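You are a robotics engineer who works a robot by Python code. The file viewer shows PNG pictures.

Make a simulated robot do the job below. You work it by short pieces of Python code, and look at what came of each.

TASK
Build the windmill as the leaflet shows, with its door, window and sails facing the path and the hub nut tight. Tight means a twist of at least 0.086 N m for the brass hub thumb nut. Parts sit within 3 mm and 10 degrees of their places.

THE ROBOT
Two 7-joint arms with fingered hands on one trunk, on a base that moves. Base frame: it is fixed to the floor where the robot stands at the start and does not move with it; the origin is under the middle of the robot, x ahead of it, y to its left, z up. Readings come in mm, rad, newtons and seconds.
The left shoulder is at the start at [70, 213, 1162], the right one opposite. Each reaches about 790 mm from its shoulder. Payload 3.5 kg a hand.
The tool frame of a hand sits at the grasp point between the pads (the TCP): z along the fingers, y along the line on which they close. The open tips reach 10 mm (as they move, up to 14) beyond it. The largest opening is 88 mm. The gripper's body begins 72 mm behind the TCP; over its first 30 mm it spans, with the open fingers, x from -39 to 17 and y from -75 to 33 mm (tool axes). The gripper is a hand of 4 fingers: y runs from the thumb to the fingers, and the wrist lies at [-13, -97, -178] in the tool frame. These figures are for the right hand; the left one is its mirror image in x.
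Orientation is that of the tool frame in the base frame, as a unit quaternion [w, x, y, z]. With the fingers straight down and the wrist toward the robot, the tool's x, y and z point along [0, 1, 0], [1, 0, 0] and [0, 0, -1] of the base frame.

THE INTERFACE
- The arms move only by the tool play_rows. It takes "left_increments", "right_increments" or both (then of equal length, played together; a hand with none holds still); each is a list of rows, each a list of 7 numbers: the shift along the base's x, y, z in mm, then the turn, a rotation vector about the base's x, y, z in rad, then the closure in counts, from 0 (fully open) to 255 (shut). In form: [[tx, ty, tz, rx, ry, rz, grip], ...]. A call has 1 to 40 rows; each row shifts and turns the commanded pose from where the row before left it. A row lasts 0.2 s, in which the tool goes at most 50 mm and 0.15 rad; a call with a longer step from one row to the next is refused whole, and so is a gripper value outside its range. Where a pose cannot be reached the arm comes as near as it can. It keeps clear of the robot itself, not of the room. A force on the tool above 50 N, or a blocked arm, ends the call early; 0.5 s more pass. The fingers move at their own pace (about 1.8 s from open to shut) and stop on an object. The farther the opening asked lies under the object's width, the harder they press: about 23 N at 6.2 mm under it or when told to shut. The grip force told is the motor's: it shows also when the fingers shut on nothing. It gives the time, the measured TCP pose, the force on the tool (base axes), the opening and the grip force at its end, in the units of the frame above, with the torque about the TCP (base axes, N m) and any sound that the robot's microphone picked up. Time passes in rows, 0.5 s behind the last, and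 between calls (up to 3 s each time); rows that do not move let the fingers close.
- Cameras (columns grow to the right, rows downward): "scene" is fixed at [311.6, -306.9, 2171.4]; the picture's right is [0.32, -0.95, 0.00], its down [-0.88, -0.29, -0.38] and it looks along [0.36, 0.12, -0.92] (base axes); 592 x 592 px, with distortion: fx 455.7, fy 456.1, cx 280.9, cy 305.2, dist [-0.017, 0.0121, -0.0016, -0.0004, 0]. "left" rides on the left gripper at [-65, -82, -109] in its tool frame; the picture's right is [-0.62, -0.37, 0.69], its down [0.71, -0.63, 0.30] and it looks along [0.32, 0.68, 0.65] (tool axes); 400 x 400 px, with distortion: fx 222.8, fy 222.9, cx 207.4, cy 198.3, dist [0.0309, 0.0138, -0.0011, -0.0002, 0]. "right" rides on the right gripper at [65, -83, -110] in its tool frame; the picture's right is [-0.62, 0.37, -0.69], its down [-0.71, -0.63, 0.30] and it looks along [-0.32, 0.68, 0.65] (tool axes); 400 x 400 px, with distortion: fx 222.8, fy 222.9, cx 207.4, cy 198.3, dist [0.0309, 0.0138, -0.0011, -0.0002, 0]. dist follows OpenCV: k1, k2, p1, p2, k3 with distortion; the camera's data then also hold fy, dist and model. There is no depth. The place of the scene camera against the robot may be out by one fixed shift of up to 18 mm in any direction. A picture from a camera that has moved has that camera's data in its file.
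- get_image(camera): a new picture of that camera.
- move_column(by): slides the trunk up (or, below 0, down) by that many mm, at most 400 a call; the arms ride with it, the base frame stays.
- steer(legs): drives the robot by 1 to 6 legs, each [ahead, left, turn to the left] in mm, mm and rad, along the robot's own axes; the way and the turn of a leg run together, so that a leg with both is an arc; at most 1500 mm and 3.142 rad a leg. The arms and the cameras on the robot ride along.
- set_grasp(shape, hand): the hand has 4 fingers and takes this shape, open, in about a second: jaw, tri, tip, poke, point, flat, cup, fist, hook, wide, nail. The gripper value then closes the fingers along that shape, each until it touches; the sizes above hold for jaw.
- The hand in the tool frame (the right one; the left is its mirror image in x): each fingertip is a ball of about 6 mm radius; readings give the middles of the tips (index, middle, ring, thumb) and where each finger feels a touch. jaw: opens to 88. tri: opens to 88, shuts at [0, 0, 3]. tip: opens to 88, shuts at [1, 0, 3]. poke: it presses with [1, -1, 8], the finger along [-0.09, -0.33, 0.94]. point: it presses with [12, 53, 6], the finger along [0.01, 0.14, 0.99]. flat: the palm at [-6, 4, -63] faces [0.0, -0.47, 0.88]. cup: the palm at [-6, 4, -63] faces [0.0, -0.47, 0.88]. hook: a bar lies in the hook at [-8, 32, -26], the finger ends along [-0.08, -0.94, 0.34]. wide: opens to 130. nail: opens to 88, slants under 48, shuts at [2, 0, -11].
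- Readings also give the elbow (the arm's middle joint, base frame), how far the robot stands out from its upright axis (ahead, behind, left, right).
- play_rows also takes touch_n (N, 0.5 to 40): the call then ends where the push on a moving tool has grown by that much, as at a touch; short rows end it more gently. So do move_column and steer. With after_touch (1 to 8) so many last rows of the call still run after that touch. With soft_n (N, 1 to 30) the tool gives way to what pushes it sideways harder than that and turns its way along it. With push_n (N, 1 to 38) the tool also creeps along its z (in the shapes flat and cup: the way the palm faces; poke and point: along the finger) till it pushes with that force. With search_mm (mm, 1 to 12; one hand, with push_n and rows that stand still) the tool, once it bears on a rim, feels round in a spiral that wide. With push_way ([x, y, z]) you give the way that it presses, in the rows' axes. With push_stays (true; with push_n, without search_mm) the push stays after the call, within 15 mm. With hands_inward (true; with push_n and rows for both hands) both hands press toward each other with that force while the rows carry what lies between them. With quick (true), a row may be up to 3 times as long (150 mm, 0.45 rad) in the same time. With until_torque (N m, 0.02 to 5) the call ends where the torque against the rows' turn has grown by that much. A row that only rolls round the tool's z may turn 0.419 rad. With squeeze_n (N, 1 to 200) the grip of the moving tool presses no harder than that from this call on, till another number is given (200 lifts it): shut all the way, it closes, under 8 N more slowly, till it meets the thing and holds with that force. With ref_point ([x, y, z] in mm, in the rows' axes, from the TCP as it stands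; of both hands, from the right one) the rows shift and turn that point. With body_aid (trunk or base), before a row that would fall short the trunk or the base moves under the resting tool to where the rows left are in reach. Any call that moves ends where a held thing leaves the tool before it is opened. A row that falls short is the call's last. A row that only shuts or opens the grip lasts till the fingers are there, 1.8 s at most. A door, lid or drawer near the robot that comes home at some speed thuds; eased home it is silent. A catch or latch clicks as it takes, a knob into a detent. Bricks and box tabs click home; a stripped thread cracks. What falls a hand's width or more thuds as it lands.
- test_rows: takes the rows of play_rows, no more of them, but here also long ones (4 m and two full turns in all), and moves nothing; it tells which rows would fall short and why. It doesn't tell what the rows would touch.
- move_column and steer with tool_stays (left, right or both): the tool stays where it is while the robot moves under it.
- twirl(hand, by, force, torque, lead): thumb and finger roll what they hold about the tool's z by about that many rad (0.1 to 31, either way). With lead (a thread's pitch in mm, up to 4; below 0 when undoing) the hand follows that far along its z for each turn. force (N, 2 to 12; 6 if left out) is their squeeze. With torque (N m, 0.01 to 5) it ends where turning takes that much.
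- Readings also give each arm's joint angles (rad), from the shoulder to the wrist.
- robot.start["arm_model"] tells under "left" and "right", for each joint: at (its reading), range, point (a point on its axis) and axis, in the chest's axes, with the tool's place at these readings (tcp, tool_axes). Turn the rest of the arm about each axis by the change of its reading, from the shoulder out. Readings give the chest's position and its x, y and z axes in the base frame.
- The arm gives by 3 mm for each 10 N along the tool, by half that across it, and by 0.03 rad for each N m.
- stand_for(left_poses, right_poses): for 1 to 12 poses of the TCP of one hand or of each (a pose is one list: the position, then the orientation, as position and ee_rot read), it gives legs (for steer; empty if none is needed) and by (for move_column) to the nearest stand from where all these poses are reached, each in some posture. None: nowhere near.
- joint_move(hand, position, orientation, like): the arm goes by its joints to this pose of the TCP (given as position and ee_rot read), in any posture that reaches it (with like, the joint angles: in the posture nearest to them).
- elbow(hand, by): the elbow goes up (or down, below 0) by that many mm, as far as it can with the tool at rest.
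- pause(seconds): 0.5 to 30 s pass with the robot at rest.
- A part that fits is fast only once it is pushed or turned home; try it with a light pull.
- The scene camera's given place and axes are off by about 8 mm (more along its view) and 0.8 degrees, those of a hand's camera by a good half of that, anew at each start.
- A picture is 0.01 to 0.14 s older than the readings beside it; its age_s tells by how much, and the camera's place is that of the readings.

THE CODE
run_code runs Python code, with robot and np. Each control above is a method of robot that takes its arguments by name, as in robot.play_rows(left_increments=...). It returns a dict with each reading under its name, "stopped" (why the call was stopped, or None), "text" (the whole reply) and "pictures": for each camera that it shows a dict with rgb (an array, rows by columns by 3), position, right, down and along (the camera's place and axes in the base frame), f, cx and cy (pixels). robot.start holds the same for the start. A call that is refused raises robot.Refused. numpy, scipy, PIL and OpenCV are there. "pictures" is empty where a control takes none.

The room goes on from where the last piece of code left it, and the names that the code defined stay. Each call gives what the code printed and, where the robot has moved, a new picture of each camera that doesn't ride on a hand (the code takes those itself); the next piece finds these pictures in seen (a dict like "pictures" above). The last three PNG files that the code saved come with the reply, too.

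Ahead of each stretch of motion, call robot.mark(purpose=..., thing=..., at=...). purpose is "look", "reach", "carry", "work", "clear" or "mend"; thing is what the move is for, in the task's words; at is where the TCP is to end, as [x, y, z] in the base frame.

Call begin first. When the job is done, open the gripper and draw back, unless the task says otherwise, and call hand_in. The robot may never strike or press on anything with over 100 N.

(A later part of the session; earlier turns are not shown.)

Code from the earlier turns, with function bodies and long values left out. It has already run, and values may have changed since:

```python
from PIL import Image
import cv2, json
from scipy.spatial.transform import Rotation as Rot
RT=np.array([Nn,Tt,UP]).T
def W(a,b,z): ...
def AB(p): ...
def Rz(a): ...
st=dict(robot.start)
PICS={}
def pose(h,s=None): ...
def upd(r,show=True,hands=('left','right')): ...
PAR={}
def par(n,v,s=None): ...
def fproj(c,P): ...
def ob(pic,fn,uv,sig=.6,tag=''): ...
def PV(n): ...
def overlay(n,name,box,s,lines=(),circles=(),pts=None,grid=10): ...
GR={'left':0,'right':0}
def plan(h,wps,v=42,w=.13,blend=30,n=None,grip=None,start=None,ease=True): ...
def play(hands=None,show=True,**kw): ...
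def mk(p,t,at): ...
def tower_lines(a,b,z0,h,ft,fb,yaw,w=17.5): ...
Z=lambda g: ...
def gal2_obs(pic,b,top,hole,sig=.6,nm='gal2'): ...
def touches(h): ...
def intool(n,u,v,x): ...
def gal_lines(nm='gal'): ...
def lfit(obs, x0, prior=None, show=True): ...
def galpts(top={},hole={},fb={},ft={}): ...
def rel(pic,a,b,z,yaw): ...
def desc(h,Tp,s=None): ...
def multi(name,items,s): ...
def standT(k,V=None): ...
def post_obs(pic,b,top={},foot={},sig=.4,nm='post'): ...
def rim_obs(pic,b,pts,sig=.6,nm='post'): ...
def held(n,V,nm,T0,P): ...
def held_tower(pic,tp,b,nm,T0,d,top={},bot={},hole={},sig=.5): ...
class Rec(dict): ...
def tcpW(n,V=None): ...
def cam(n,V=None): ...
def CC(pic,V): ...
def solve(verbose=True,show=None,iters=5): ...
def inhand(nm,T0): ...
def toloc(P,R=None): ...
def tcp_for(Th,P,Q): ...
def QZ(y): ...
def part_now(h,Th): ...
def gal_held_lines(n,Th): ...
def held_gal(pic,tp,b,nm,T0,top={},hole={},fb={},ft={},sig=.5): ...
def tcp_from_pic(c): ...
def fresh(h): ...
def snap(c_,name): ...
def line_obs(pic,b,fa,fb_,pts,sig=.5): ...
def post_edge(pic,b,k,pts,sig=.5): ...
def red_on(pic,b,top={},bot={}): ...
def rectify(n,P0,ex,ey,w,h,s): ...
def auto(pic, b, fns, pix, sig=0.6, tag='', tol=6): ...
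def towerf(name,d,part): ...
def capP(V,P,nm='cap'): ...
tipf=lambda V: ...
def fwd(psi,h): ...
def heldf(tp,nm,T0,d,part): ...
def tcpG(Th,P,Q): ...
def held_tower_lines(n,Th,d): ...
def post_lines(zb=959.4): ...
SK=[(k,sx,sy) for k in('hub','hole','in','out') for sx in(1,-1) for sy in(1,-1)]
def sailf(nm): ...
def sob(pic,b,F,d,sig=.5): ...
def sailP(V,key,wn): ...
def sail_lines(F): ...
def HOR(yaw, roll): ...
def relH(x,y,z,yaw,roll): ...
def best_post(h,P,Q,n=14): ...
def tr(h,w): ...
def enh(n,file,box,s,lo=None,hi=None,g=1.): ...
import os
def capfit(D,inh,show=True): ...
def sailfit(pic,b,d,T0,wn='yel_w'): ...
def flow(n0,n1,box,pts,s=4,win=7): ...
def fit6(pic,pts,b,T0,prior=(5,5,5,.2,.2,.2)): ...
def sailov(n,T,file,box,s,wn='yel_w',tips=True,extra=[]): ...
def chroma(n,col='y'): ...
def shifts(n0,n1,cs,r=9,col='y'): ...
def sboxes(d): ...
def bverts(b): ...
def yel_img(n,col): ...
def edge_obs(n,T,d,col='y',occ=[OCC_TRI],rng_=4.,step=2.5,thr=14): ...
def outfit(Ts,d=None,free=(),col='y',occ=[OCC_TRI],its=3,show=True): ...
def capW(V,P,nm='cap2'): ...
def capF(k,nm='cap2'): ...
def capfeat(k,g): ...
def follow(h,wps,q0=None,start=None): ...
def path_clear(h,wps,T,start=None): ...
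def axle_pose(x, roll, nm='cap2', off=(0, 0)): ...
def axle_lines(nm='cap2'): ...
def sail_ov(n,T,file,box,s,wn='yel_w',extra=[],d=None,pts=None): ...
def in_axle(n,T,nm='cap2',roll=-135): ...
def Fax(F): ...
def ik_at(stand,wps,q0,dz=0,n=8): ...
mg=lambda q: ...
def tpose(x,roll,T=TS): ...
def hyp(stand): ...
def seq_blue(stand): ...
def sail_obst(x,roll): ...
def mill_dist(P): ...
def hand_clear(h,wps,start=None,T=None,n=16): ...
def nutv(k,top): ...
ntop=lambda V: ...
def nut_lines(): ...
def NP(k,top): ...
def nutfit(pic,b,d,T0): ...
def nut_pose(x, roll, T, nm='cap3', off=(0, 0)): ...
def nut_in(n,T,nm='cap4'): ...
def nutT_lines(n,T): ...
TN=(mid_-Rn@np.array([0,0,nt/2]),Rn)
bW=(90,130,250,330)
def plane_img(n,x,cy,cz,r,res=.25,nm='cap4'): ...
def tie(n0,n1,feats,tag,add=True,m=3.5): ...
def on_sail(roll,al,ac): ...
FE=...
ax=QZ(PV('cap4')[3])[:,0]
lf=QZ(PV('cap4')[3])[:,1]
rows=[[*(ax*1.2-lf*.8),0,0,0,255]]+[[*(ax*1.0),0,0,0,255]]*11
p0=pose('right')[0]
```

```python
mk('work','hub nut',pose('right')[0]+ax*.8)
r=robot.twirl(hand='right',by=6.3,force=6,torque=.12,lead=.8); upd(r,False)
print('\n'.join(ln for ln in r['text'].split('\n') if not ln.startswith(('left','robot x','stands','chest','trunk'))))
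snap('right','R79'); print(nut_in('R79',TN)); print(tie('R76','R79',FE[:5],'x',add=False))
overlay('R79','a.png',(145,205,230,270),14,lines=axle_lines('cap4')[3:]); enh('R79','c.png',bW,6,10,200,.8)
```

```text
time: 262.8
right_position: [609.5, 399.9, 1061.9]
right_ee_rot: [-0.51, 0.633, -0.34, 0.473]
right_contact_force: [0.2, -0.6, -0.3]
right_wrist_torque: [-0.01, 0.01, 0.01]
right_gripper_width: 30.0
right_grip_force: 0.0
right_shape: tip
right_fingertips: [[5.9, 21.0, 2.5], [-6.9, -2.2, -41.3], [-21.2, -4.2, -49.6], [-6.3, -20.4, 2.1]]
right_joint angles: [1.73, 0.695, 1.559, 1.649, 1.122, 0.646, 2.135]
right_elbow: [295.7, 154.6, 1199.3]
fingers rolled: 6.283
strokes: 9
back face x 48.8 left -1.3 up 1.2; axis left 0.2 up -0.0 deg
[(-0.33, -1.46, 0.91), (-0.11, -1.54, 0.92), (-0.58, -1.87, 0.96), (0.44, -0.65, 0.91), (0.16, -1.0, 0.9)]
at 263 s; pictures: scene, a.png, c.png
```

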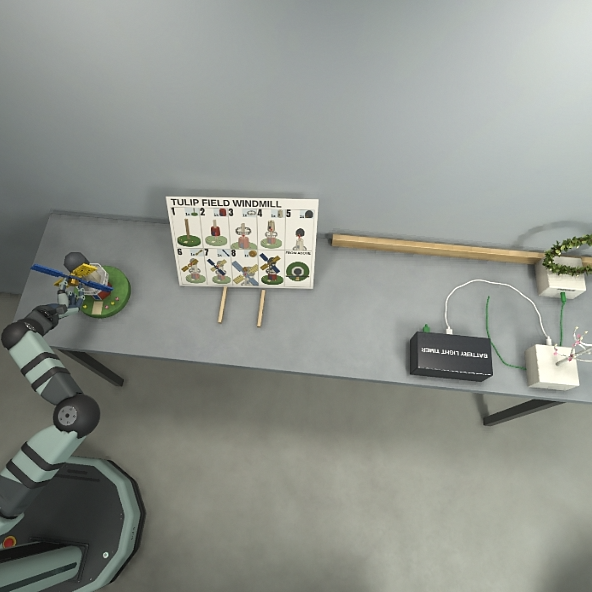

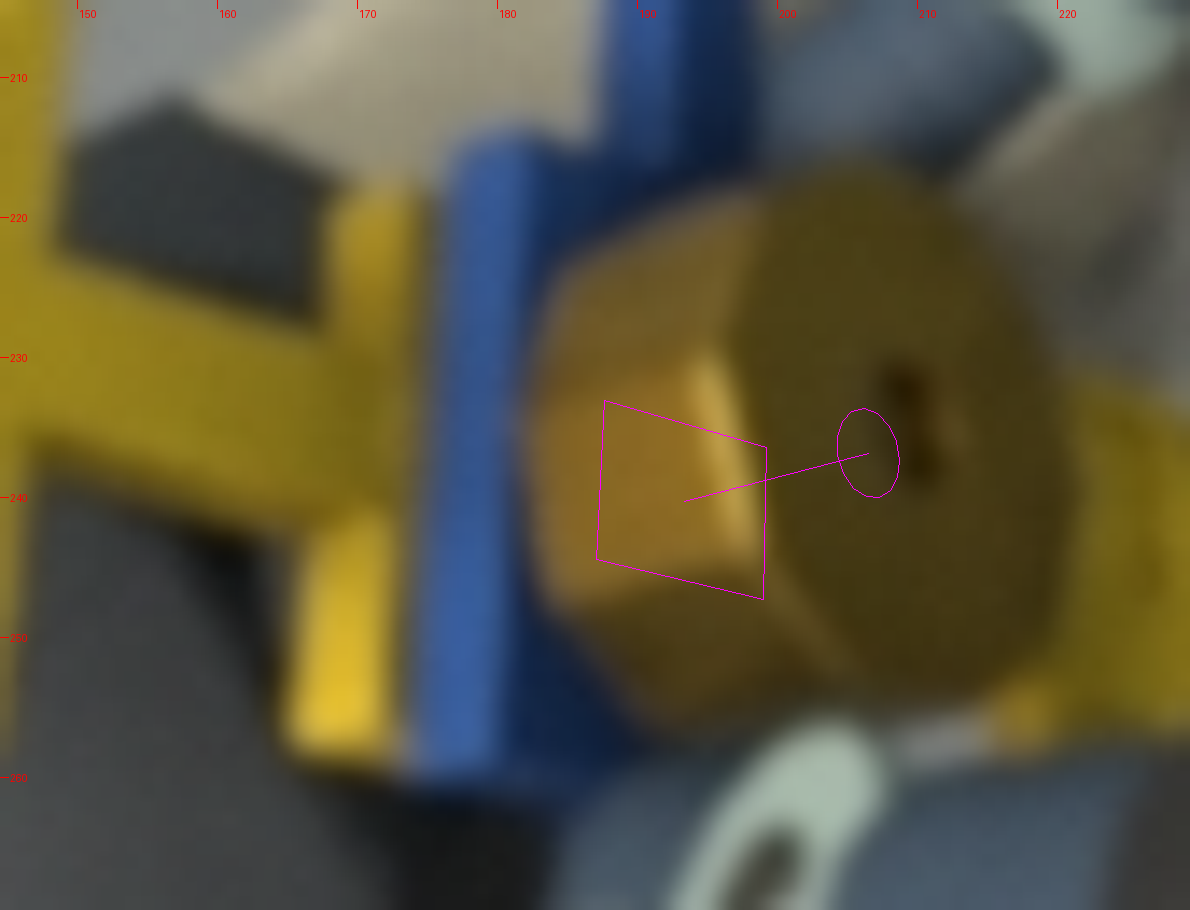

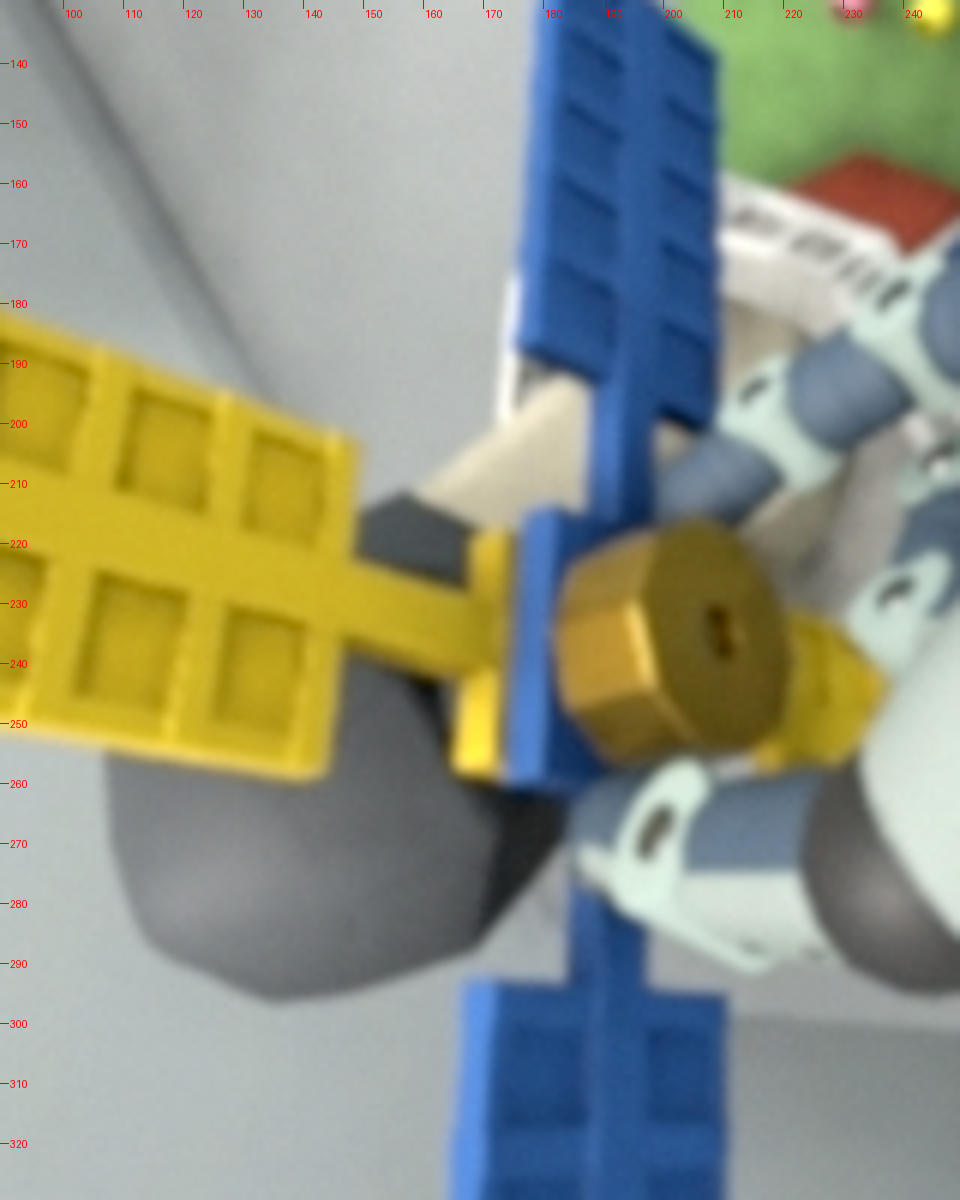

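```python
mk('work','hub nut',pose('right')[0]+ax*1.5)
r=robot.twirl(hand='right',by=19,force=6,torque=.12,lead=.8); upd(r,False)
print('\n'.join(ln for ln in r['text'].split('\n') if not ln.startswith(('left','robot x','stands','chest','trunk'))))
snap('right','R80'); print(nut_in('R80',TN)); print(tie('R76','R80',FE[:5],'x',add=False))
overlay('R80','a.png',(145,205,230,270),14,lines=axle_lines('cap4')[3:]); enh('R80','c.png',bW,6,10,200,.8)
```

```text
time: 320.8
right_position: [609.7, 402.7, 1069.3]
right_ee_rot: [0.676, -0.379, 0.614, -0.149]
right_contact_force: [-0.5, 0.3, 0.2]
right_mean force: [-1.12, 0.6, 0.44]
right_wrist_torque: [0.03, 0.0, 0.01]
right_gripper_width: 28.2
right_grip_force: 0.0
right_shape: tip
right_fingertips: [[-0.3, 21.1, 3.5], [-7.1, -3.8, -39.2], [-20.6, -6.2, -46.1], [1.7, -22.6, 3.8]]
right_joint angles: [1.485, 0.955, 1.805, 1.623, 0.634, 0.07, 2.491]
right_elbow: [261.9, 87.3, 1151.0]
fingers rolled: 13.055
strokes: 20
stopped: the twist at the wrist rose to the torque asked for
back face x 46.6 left 1.1 up 7.1; axis left -0.9 up -2.3 deg
[(-3.5, -2.67, 0.34), (3.5, -3.5, 0.25), (-3.5, -3.5, 0.33), (3.5, -3.5, 0.04), (-3.5, 3.5, 0.27)]
at 321 s; pictures: scene, a.png, c.png
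```

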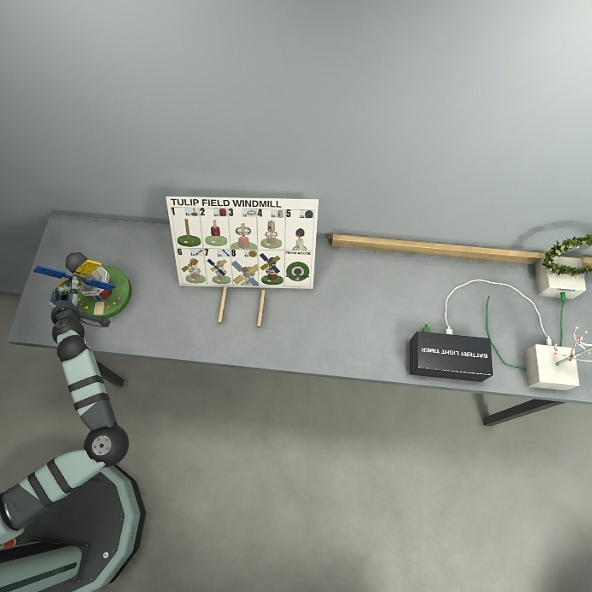

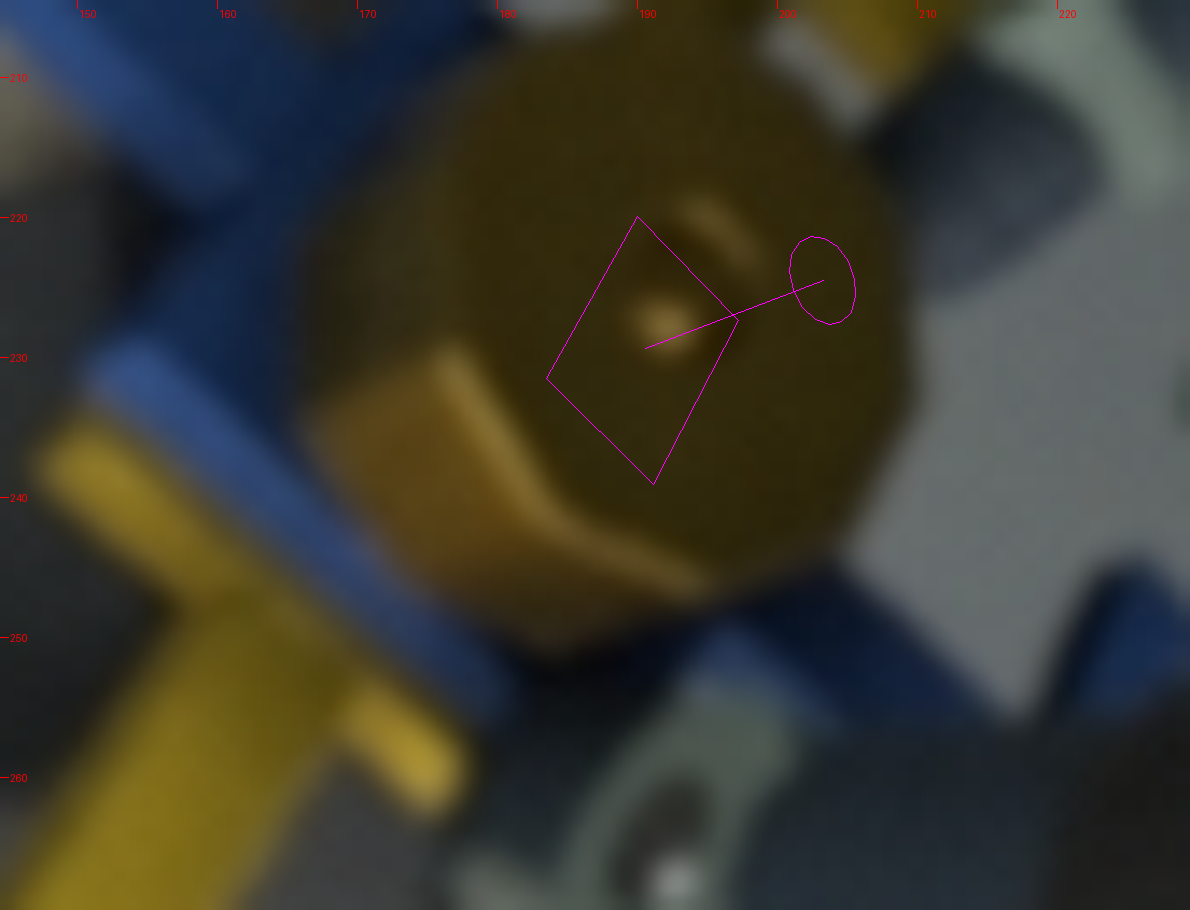

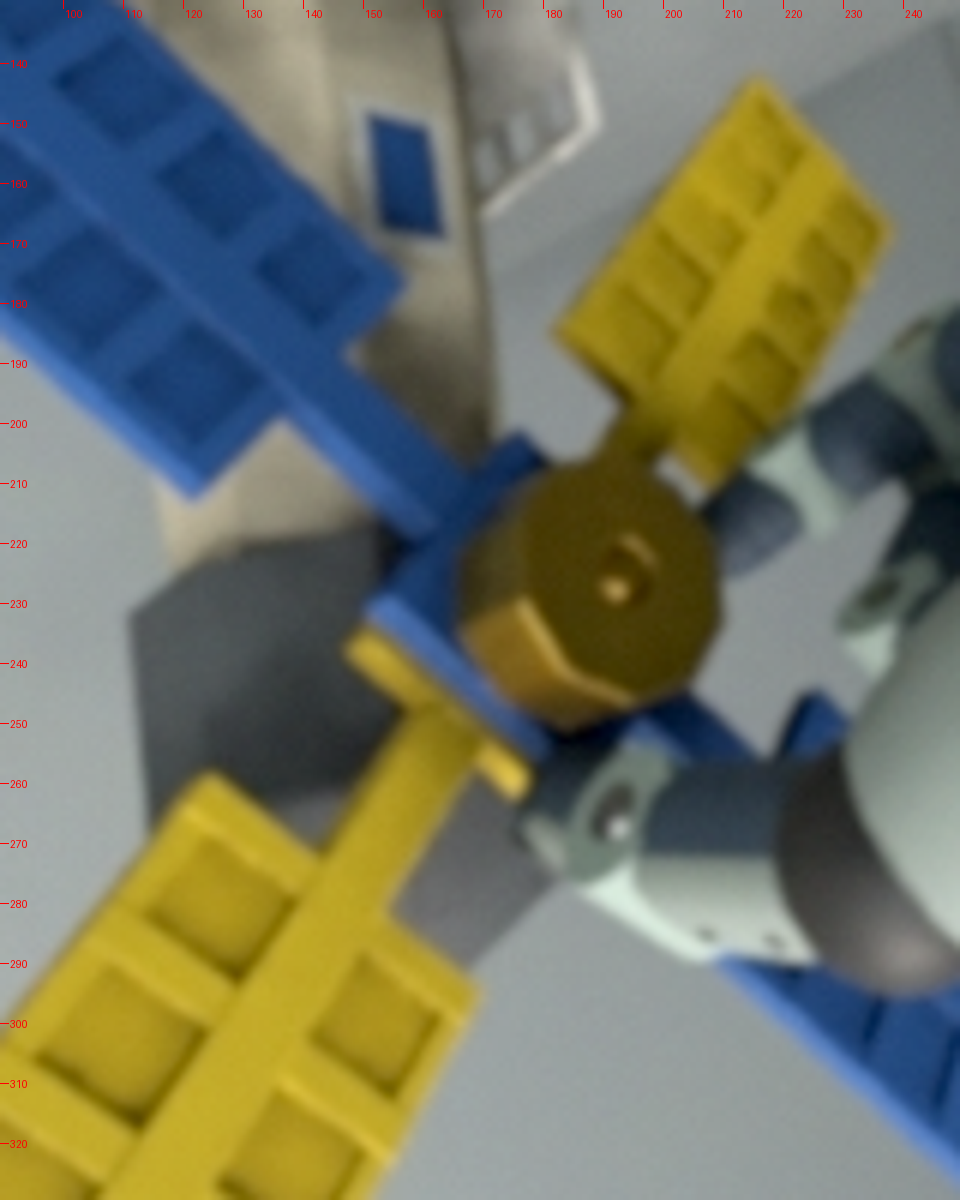

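```python
snap('scene','S80')
overlay('R80','a.png',(0,0,400,400),2.7,lines=post_lines()[-2:]+axle_lines('cap4')[:2]+tower_lines(*PV('post')[:2],960.8,85,44.3,53.8,4.4)[:2])
bZ=(15,235,145,330); ims=[]
for n in('S71','S80'):
    overlay(n,'t.png',bZ,8,lines=post_lines()[-2:-1]); ims.append(Image.open('t.png').copy())
im=Image.new('RGB',(ims[0].width,ims[0].height*2)); im.paste(ims[0],(0,0)); im.paste(ims[1],(0,ims[0].height)); im.save('b.png'); os.remove('t.png')
p,R=pose('right'); print(AB(p),(QZ(4.8).T@R).round(2))
```

```text
[ 684.7  255.2 1069.3] [[-0.  -0.1  1. ]
 [-0.7  0.7  0. ]
 [-0.7 -0.7 -0. ]]
at 321 s; pictures: a.png, b.png
```

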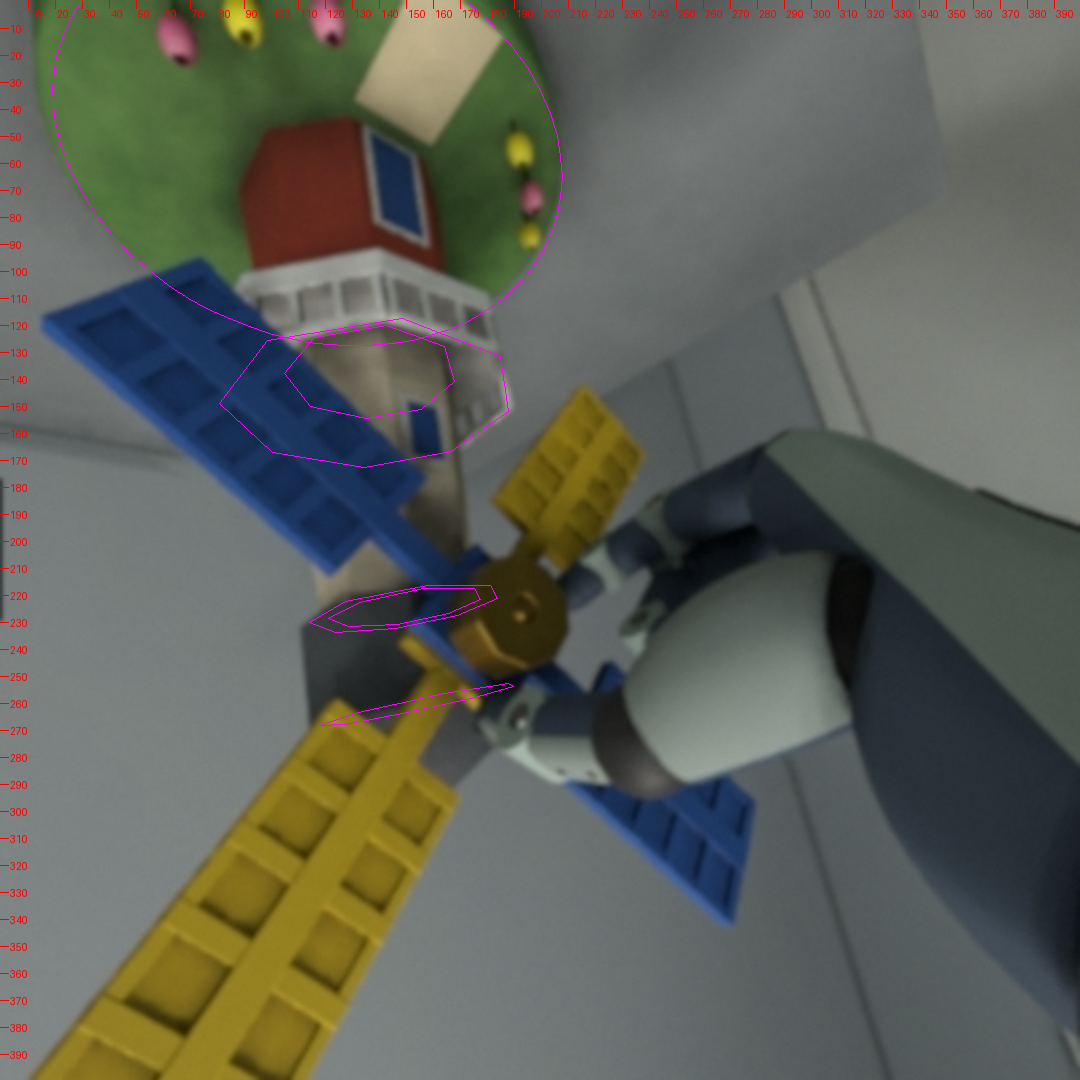

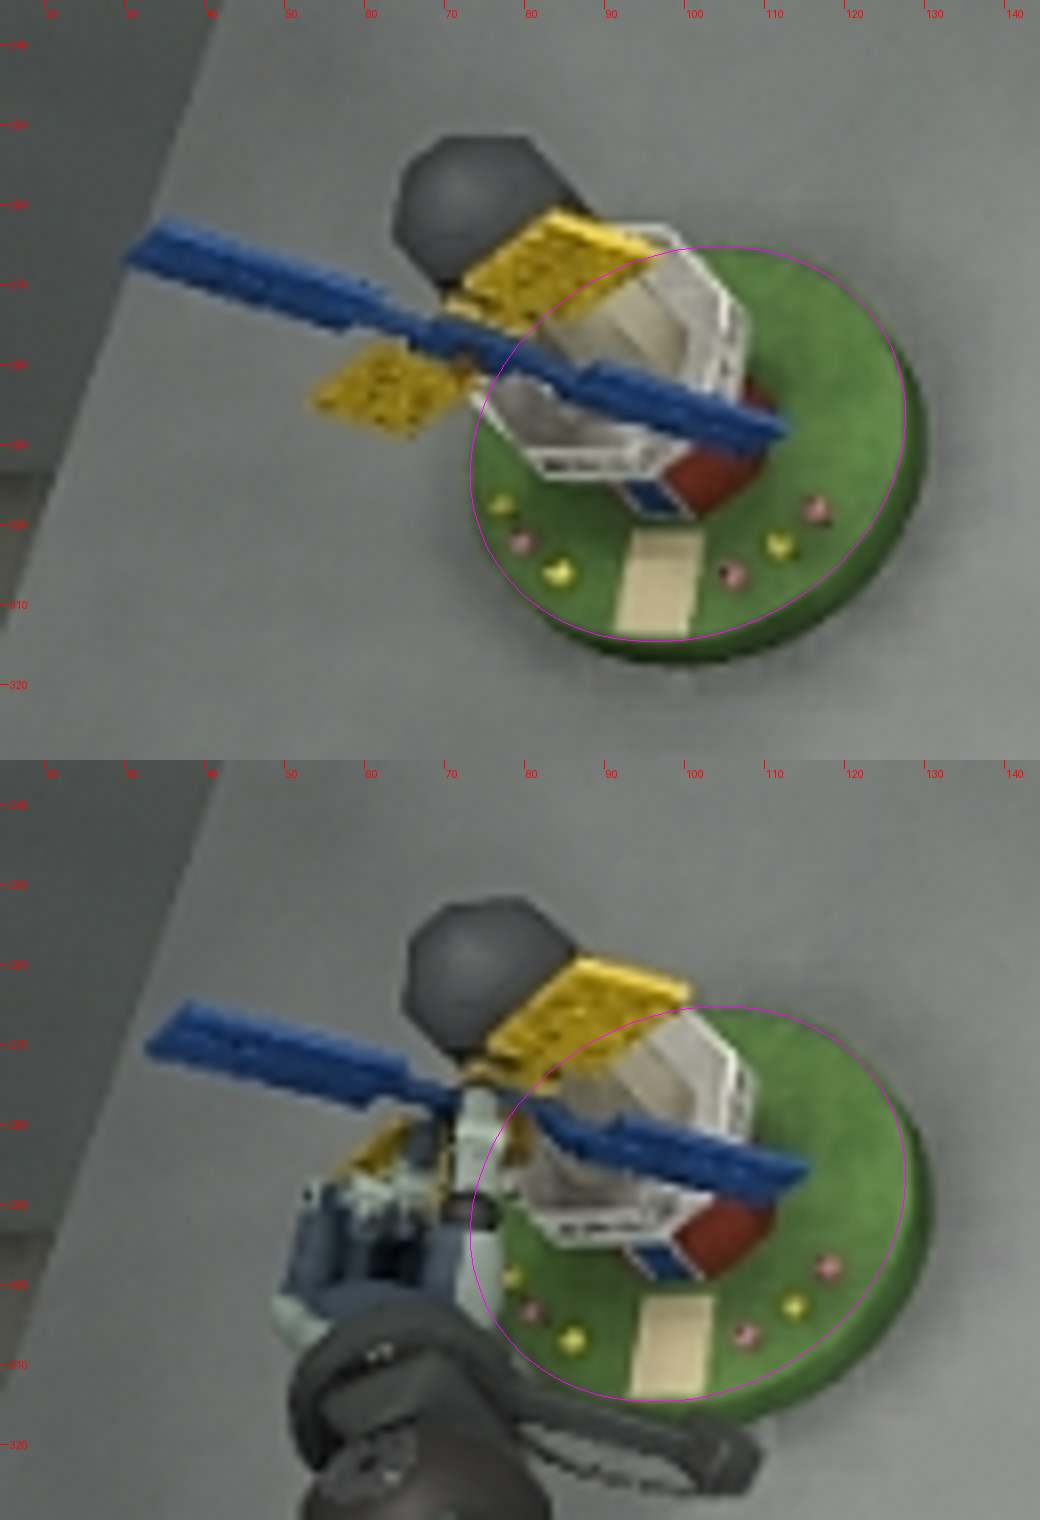

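```python
bX=(0,80,300,400); enh('R80','a.png',bX,4,10,190,.8); enh('R80','b.png',(140,190,225,270),14,5,110,.7)
p,R=tcpW('R80')
def guess(x,roll,n='R80',nm='cap4'):
    p,R=tcpW(n); Pw,Qw=axle_pose(x,roll,nm); return (R.T@(Pw-p),R.T@Qw)
V={n:PAR[n]['v'] for n in PAR}; c=cam('R80')
for nm_,T,wn in(('yel',guess(36,-135),'yel_w'),('blu',guess(42,-225),'blu_w')):
    print(nm_,{k:((fproj(c,p+R@(T[0]+T[1]@sailP(V,k,wn)))-bX[:2]+.5)*4).round(0).tolist() for k in SK if k[0]!='hole'})
```

```text
yel {('hub', 1, 1): [647.0, 622.0], ('hub', 1, -1): [729.0, 496.0], ('hub', -1, 1): [761.0, 729.0], ('hub', -1, -1): [824.0, 595.0], ('in', 1, 1): [561.0, 705.0], ('in', 1, -1): [755.0, 422.0], ('in', -1, 1): [726.0, 847.0], ('in', -1, -1): [865.0, 543.0], ('out', 1, 1): [107.0, 1358.0], ('out', 1, -1): [860.0, 267.0], ('out', -1, 1): [430.0, 1501.0], ('out', -1, -1): [943.0, 372.0]}
blu {('hub', 1, 1): [738.0, 484.0], ('hub', 1, -1): [849.0, 601.0], ('hub', -1, 1): [666.0, 596.0], ('hub', -1, -1): [795.0, 721.0], ('in', 1, 1): [672.0, 394.0], ('in', 1, -1): [913.0, 652.0], ('in', -1, 1): [560.0, 529.0], ('in', -1, -1): [857.0, 809.0], ('out', 1, 1): [357.0, 60.0], ('out', 1, -1): [1094.0, 846.0], ('out', -1, 1): [144.0, 144.0], ('out', -1, -1): [1072.0, 1015.0]}
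at 321 s; pictures: a.png, b.png
```

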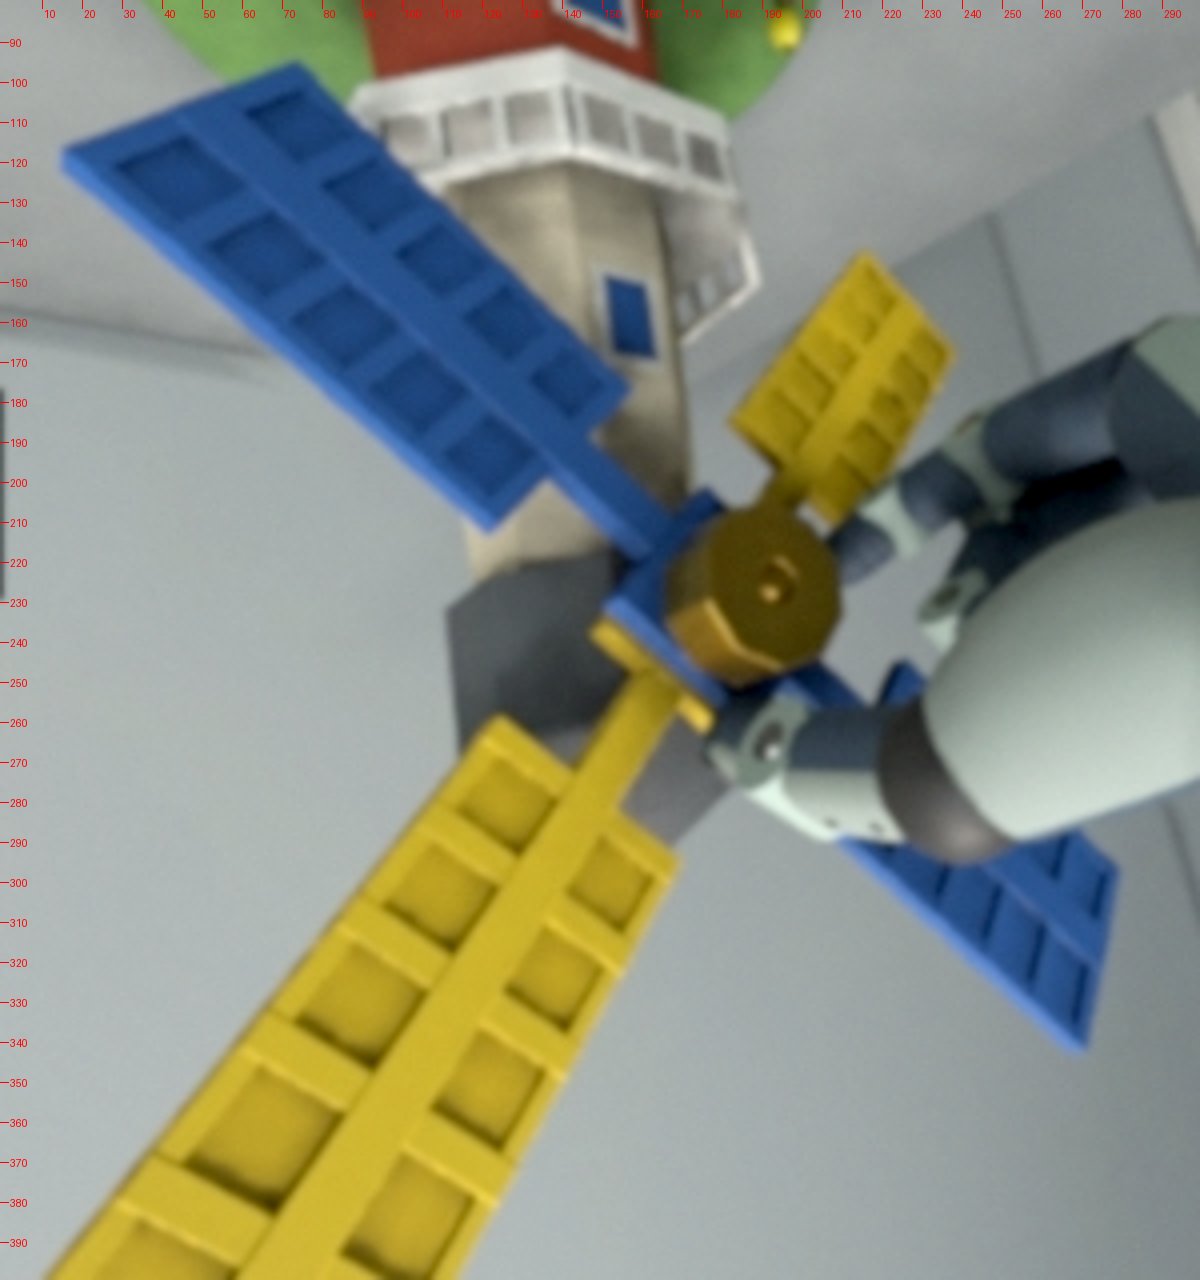

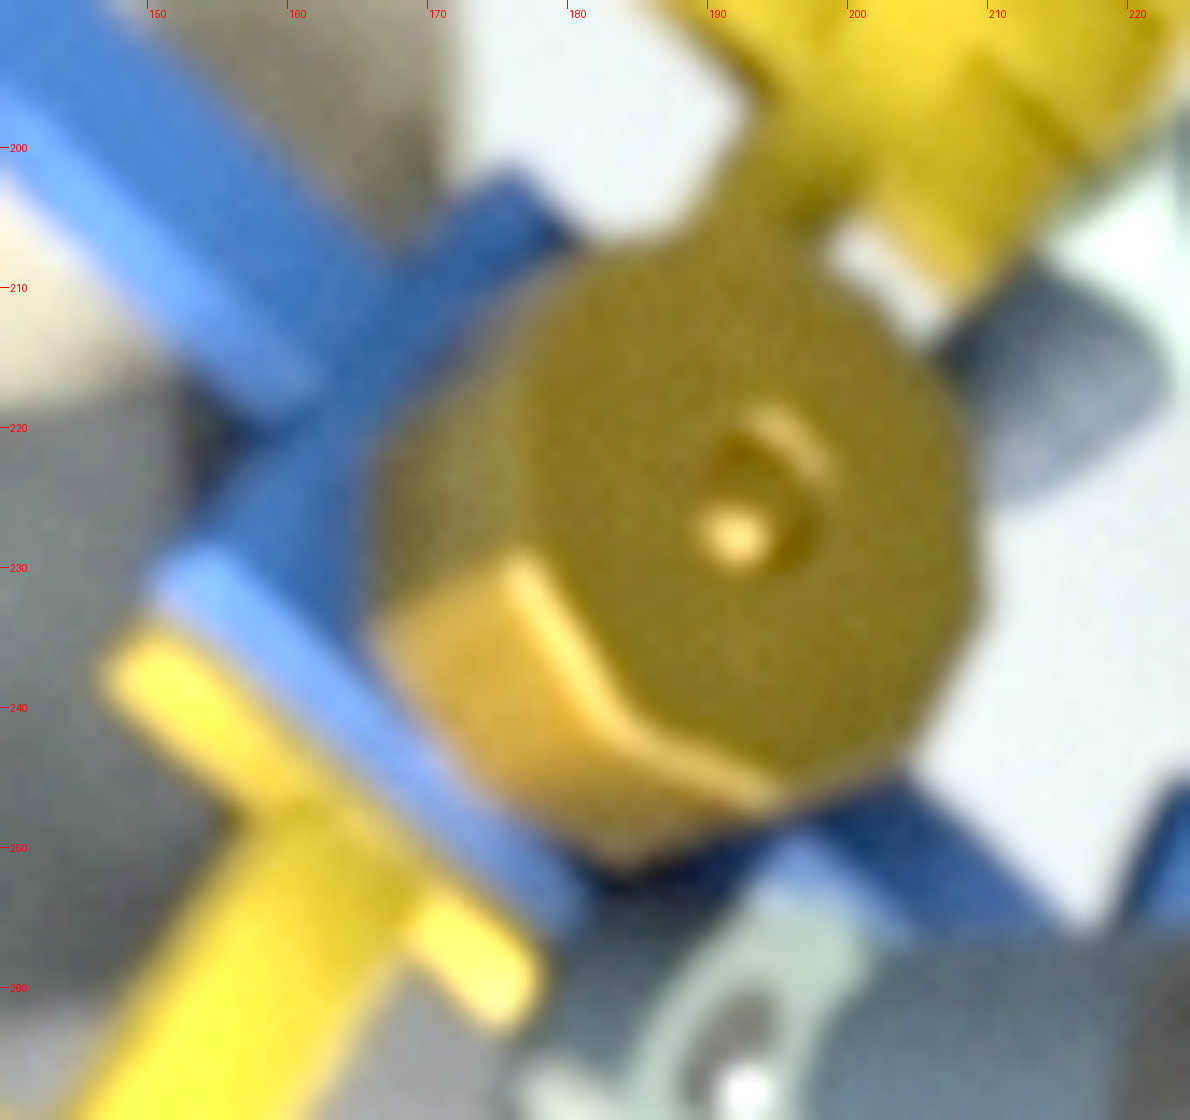

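```python
def world_desc(n,T,name):
    p,R=tcpW(n); P=AB(p+R@T[0]); Q=RT.T@R@T[1]; a=-Q[:,2]; l=Q[:,1]
    yaw=np.degrees(np.arctan2(a[1],a[0])); pit=np.degrees(np.arcsin(a[2])); lft=np.array([-np.sin(np.radians(yaw)),np.cos(np.radians(yaw)),0])
    print(name,'back-face centre',P.round(1),'axis yaw %.1f, rise toward the cap %.1f'%(yaw,pit),'long axis angle from up toward left %.1f'%np.degrees(np.arctan2(l@lft,l[2])))
TB80=sailfit('R80',(bX,4),{('out',1,1):(300,62),('out',-1,1):(66,150),('in',1,1):(630,388),('in',-1,1):(497,522),('hub',1,1):(710,489),('hub',-1,1):(620,595),('out',1,-1):(1120,872),('out',-1,-1):(1089,1045),('in',1,-1):(904,661)},guess(42,-225),'blu_w')
TY80=sailfit('R80',(bX,4),{('in',1,1):(501,714),('in',-1,1):(680,857),('out',1,-1):(866,250),('out',-1,-1):(957,350),('in',1,-1):(732,418),('in',-1,-1):(835,528),('hub',1,1):(605,622),('hub',-1,1):(716,718)},guess(36,-135))
world_desc('R80',TB80,'blue'); world_desc('R80',TY80,'yellow')
b80=((140,190,225,270),14); p,R=tcpW('R80'); c=cam('R80')
best=None
for an in np.arange(0,36,3):
    T=(TB80[0]+TB80[1]@np.array([0,0,6.]),TB80[1]@Rz(np.radians(an))); pr={(k,t):(fproj(c,p+R@(T[0]+T[1]@NP(k,t)))-b80[0][:2]+.5)*14 for k in range(10) for t in(0,1)}
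    d={};e=0
    for t,us in((1,[(520,560),(620,740),(780,805),(915,755),(990,610),(970,420)]),(0,[(365,635),(460,795),(630,872),(370,455)])):
        for u in us:
            k=min(range(10),key=lambda k:np.linalg.norm(pr[(k,t)]-u)); d[(k,t)]=u; e+=np.linalg.norm(pr[(k,t)]-u)
    if best is None or e<best[0]: best=(e,T,d,an)
print(best[0]/10/14,best[3]); best[2]['c']=(768,500); TN80=nutfit('R80',b80,best[2],best[1]); world_desc('R80',TN80,'nut')
print('nut in blue frame',(TB80[1].T@(TN80[0]-TB80[0])).round(1),'blue in yellow frame',(TY80[1].T@(TB80[0]-TY80[0])).round(1))
```

```text
fit [ 5.405 -5.696 -1.174 -0.086 -0.04  -0.031] sd [0.153 0.193 0.249 0.003 0.011 0.002] res [[0.4, 0.7], [-0.4, -0.4], [1.1, 0.6], [1.0, 1.1], [-1.0, -1.9], [-0.6, 0.2], [-0.4, -1.3], [-0.2, 1.7], [0.1, -1.3]]
R80 centre of top face (tool) [12.8 -2.   7.8] rot vs nominal (tool xyz, deg) [ 0.2 -5.7  0.8]
fit [ 3.85  -1.632  4.729 -0.11   0.034  0.006] sd [0.458 0.611 0.996 0.009 0.017 0.004] res [[0.6, -0.9], [-1.3, -2.5], [-0.9, -1.3], [-1.4, 0.3], [-0.1, -0.8], [3.4, 1.9], [-1.2, 0.7], [0.9, 2.8]]
R80 centre of top face (tool) [10.8  1.4 19.7] rot vs nominal (tool xyz, deg) [ -0.9  -5.1 -91.2]
blue back-face centre [ 700.1  247.3 1062.1] axis yaw 9.8, rise toward the cap 1.9 long axis angle from up toward left -136.7
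yellow back-face centre [ 711.4  252.4 1060.2] axis yaw 10.6, rise toward the cap -3.1 long axis angle from up toward left -44.9
0.9690914759766184 3
fit [-0.241 -0.208  0.01   0.024 -0.008 -0.013] sd [0.447 0.579 0.737 0.02  0.02  0.013] res [[-0.5, 0.4], [0.3, -0.2], [0.3, 0.2], [0.6, -0.0], [0.0, 0.1], [0.0, 1.1], [0.1, -0.1], [0.8, 0.1], [-0.2, -0.8], [-0.7, -0.6], [-0.7, -0.3]]
underside centre [12.6 -2.2  7.8] axis (should be 0,0,-1) tilt deg [ 4.3 -0.1]
nut back-face centre [ 694.2  246.3 1062.3] axis yaw 9.1, rise toward the cap 0.6 long axis angle from up toward left -134.5
nut in blue frame [-0.2 -0.2  6. ] blue in yellow frame [ 1.2  3.  12.2]
at 321 s; pictures: none, as the robot has not moved
```

```python
p,R=tcpW('R80'); Nc=p+R@TN80[0]      # centre of the nut's back face
def nut_grip(Nc,yaw,rise,roll,back):
    Rg=QZ(yaw)@Rot.from_euler('y',-rise,degrees=True).as_matrix()@HOR(0,roll); return Nc-Rg@np.array([0,-.5,10.6+back]),Rg
Pb,Rb=nut_grip(Nc,9.5,1.2,-180,24)
w=[(p-R[:,2]*20,R),(Pb,Rb)]
rows=plan('right',w,v=12,w=.13,blend=4,grip=110,start=(p,R)); print(len(rows),robot.test_rows(right_increments=rows)['text'][:60])
mk('mend','hub nut',toloc(Pb))
play(right=rows)
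upd(robot.set_grasp(shape='tri',hand='right')); GR['right']=0
snap('right','R81'); enh('R81','a.png',(0,60,300,400),3.6,10,200,.8); enh('R81','b.png',(135,205,220,285),14,5,130,.7)
```

```text
10 every row is in reach
right fingertips at the last pose, as 
t 323.2 stopped: None | robot [-93.2, 448.4, 0.227] [ 10.1 457.9] chest z 1161.4
  right AB [ 660.3  241.7 1060. ] F [-0.3 -1.   0.5] T [-0.02, 0.0, 0.01] w 49.2 gf 0.1 q [1.681, 0.913, 1.597, 1.81, 0.901, 0.506, 2.121]
  >> ["right joints allow a turn about the tool's z of: [1.92, -1.745]"]
t 324.1 stopped: None | robot [-93.2, 448.4, 0.227] [ 10.1 457.9] chest z 1161.4
  left AB [ 499.   691.2 1151.3] F [-0.5  0.   0.7] T [0.0, -0.02, -0.01] w 67.7 gf 0.1 q [2.848, 0.422, 0.648, 1.958, 1.077, -0.302, 0.082]
  right AB [ 660.3  241.2 1060.4] F [ 0.9 -0.4  0.3] T [0.02, -0.01, 0.0] w 81.3 gf 0.1 q [1.681, 0.915, 1.597, 1.808, 0.901, 0.504, 2.122]
at 324 s; pictures: scene, a.png, b.png
```

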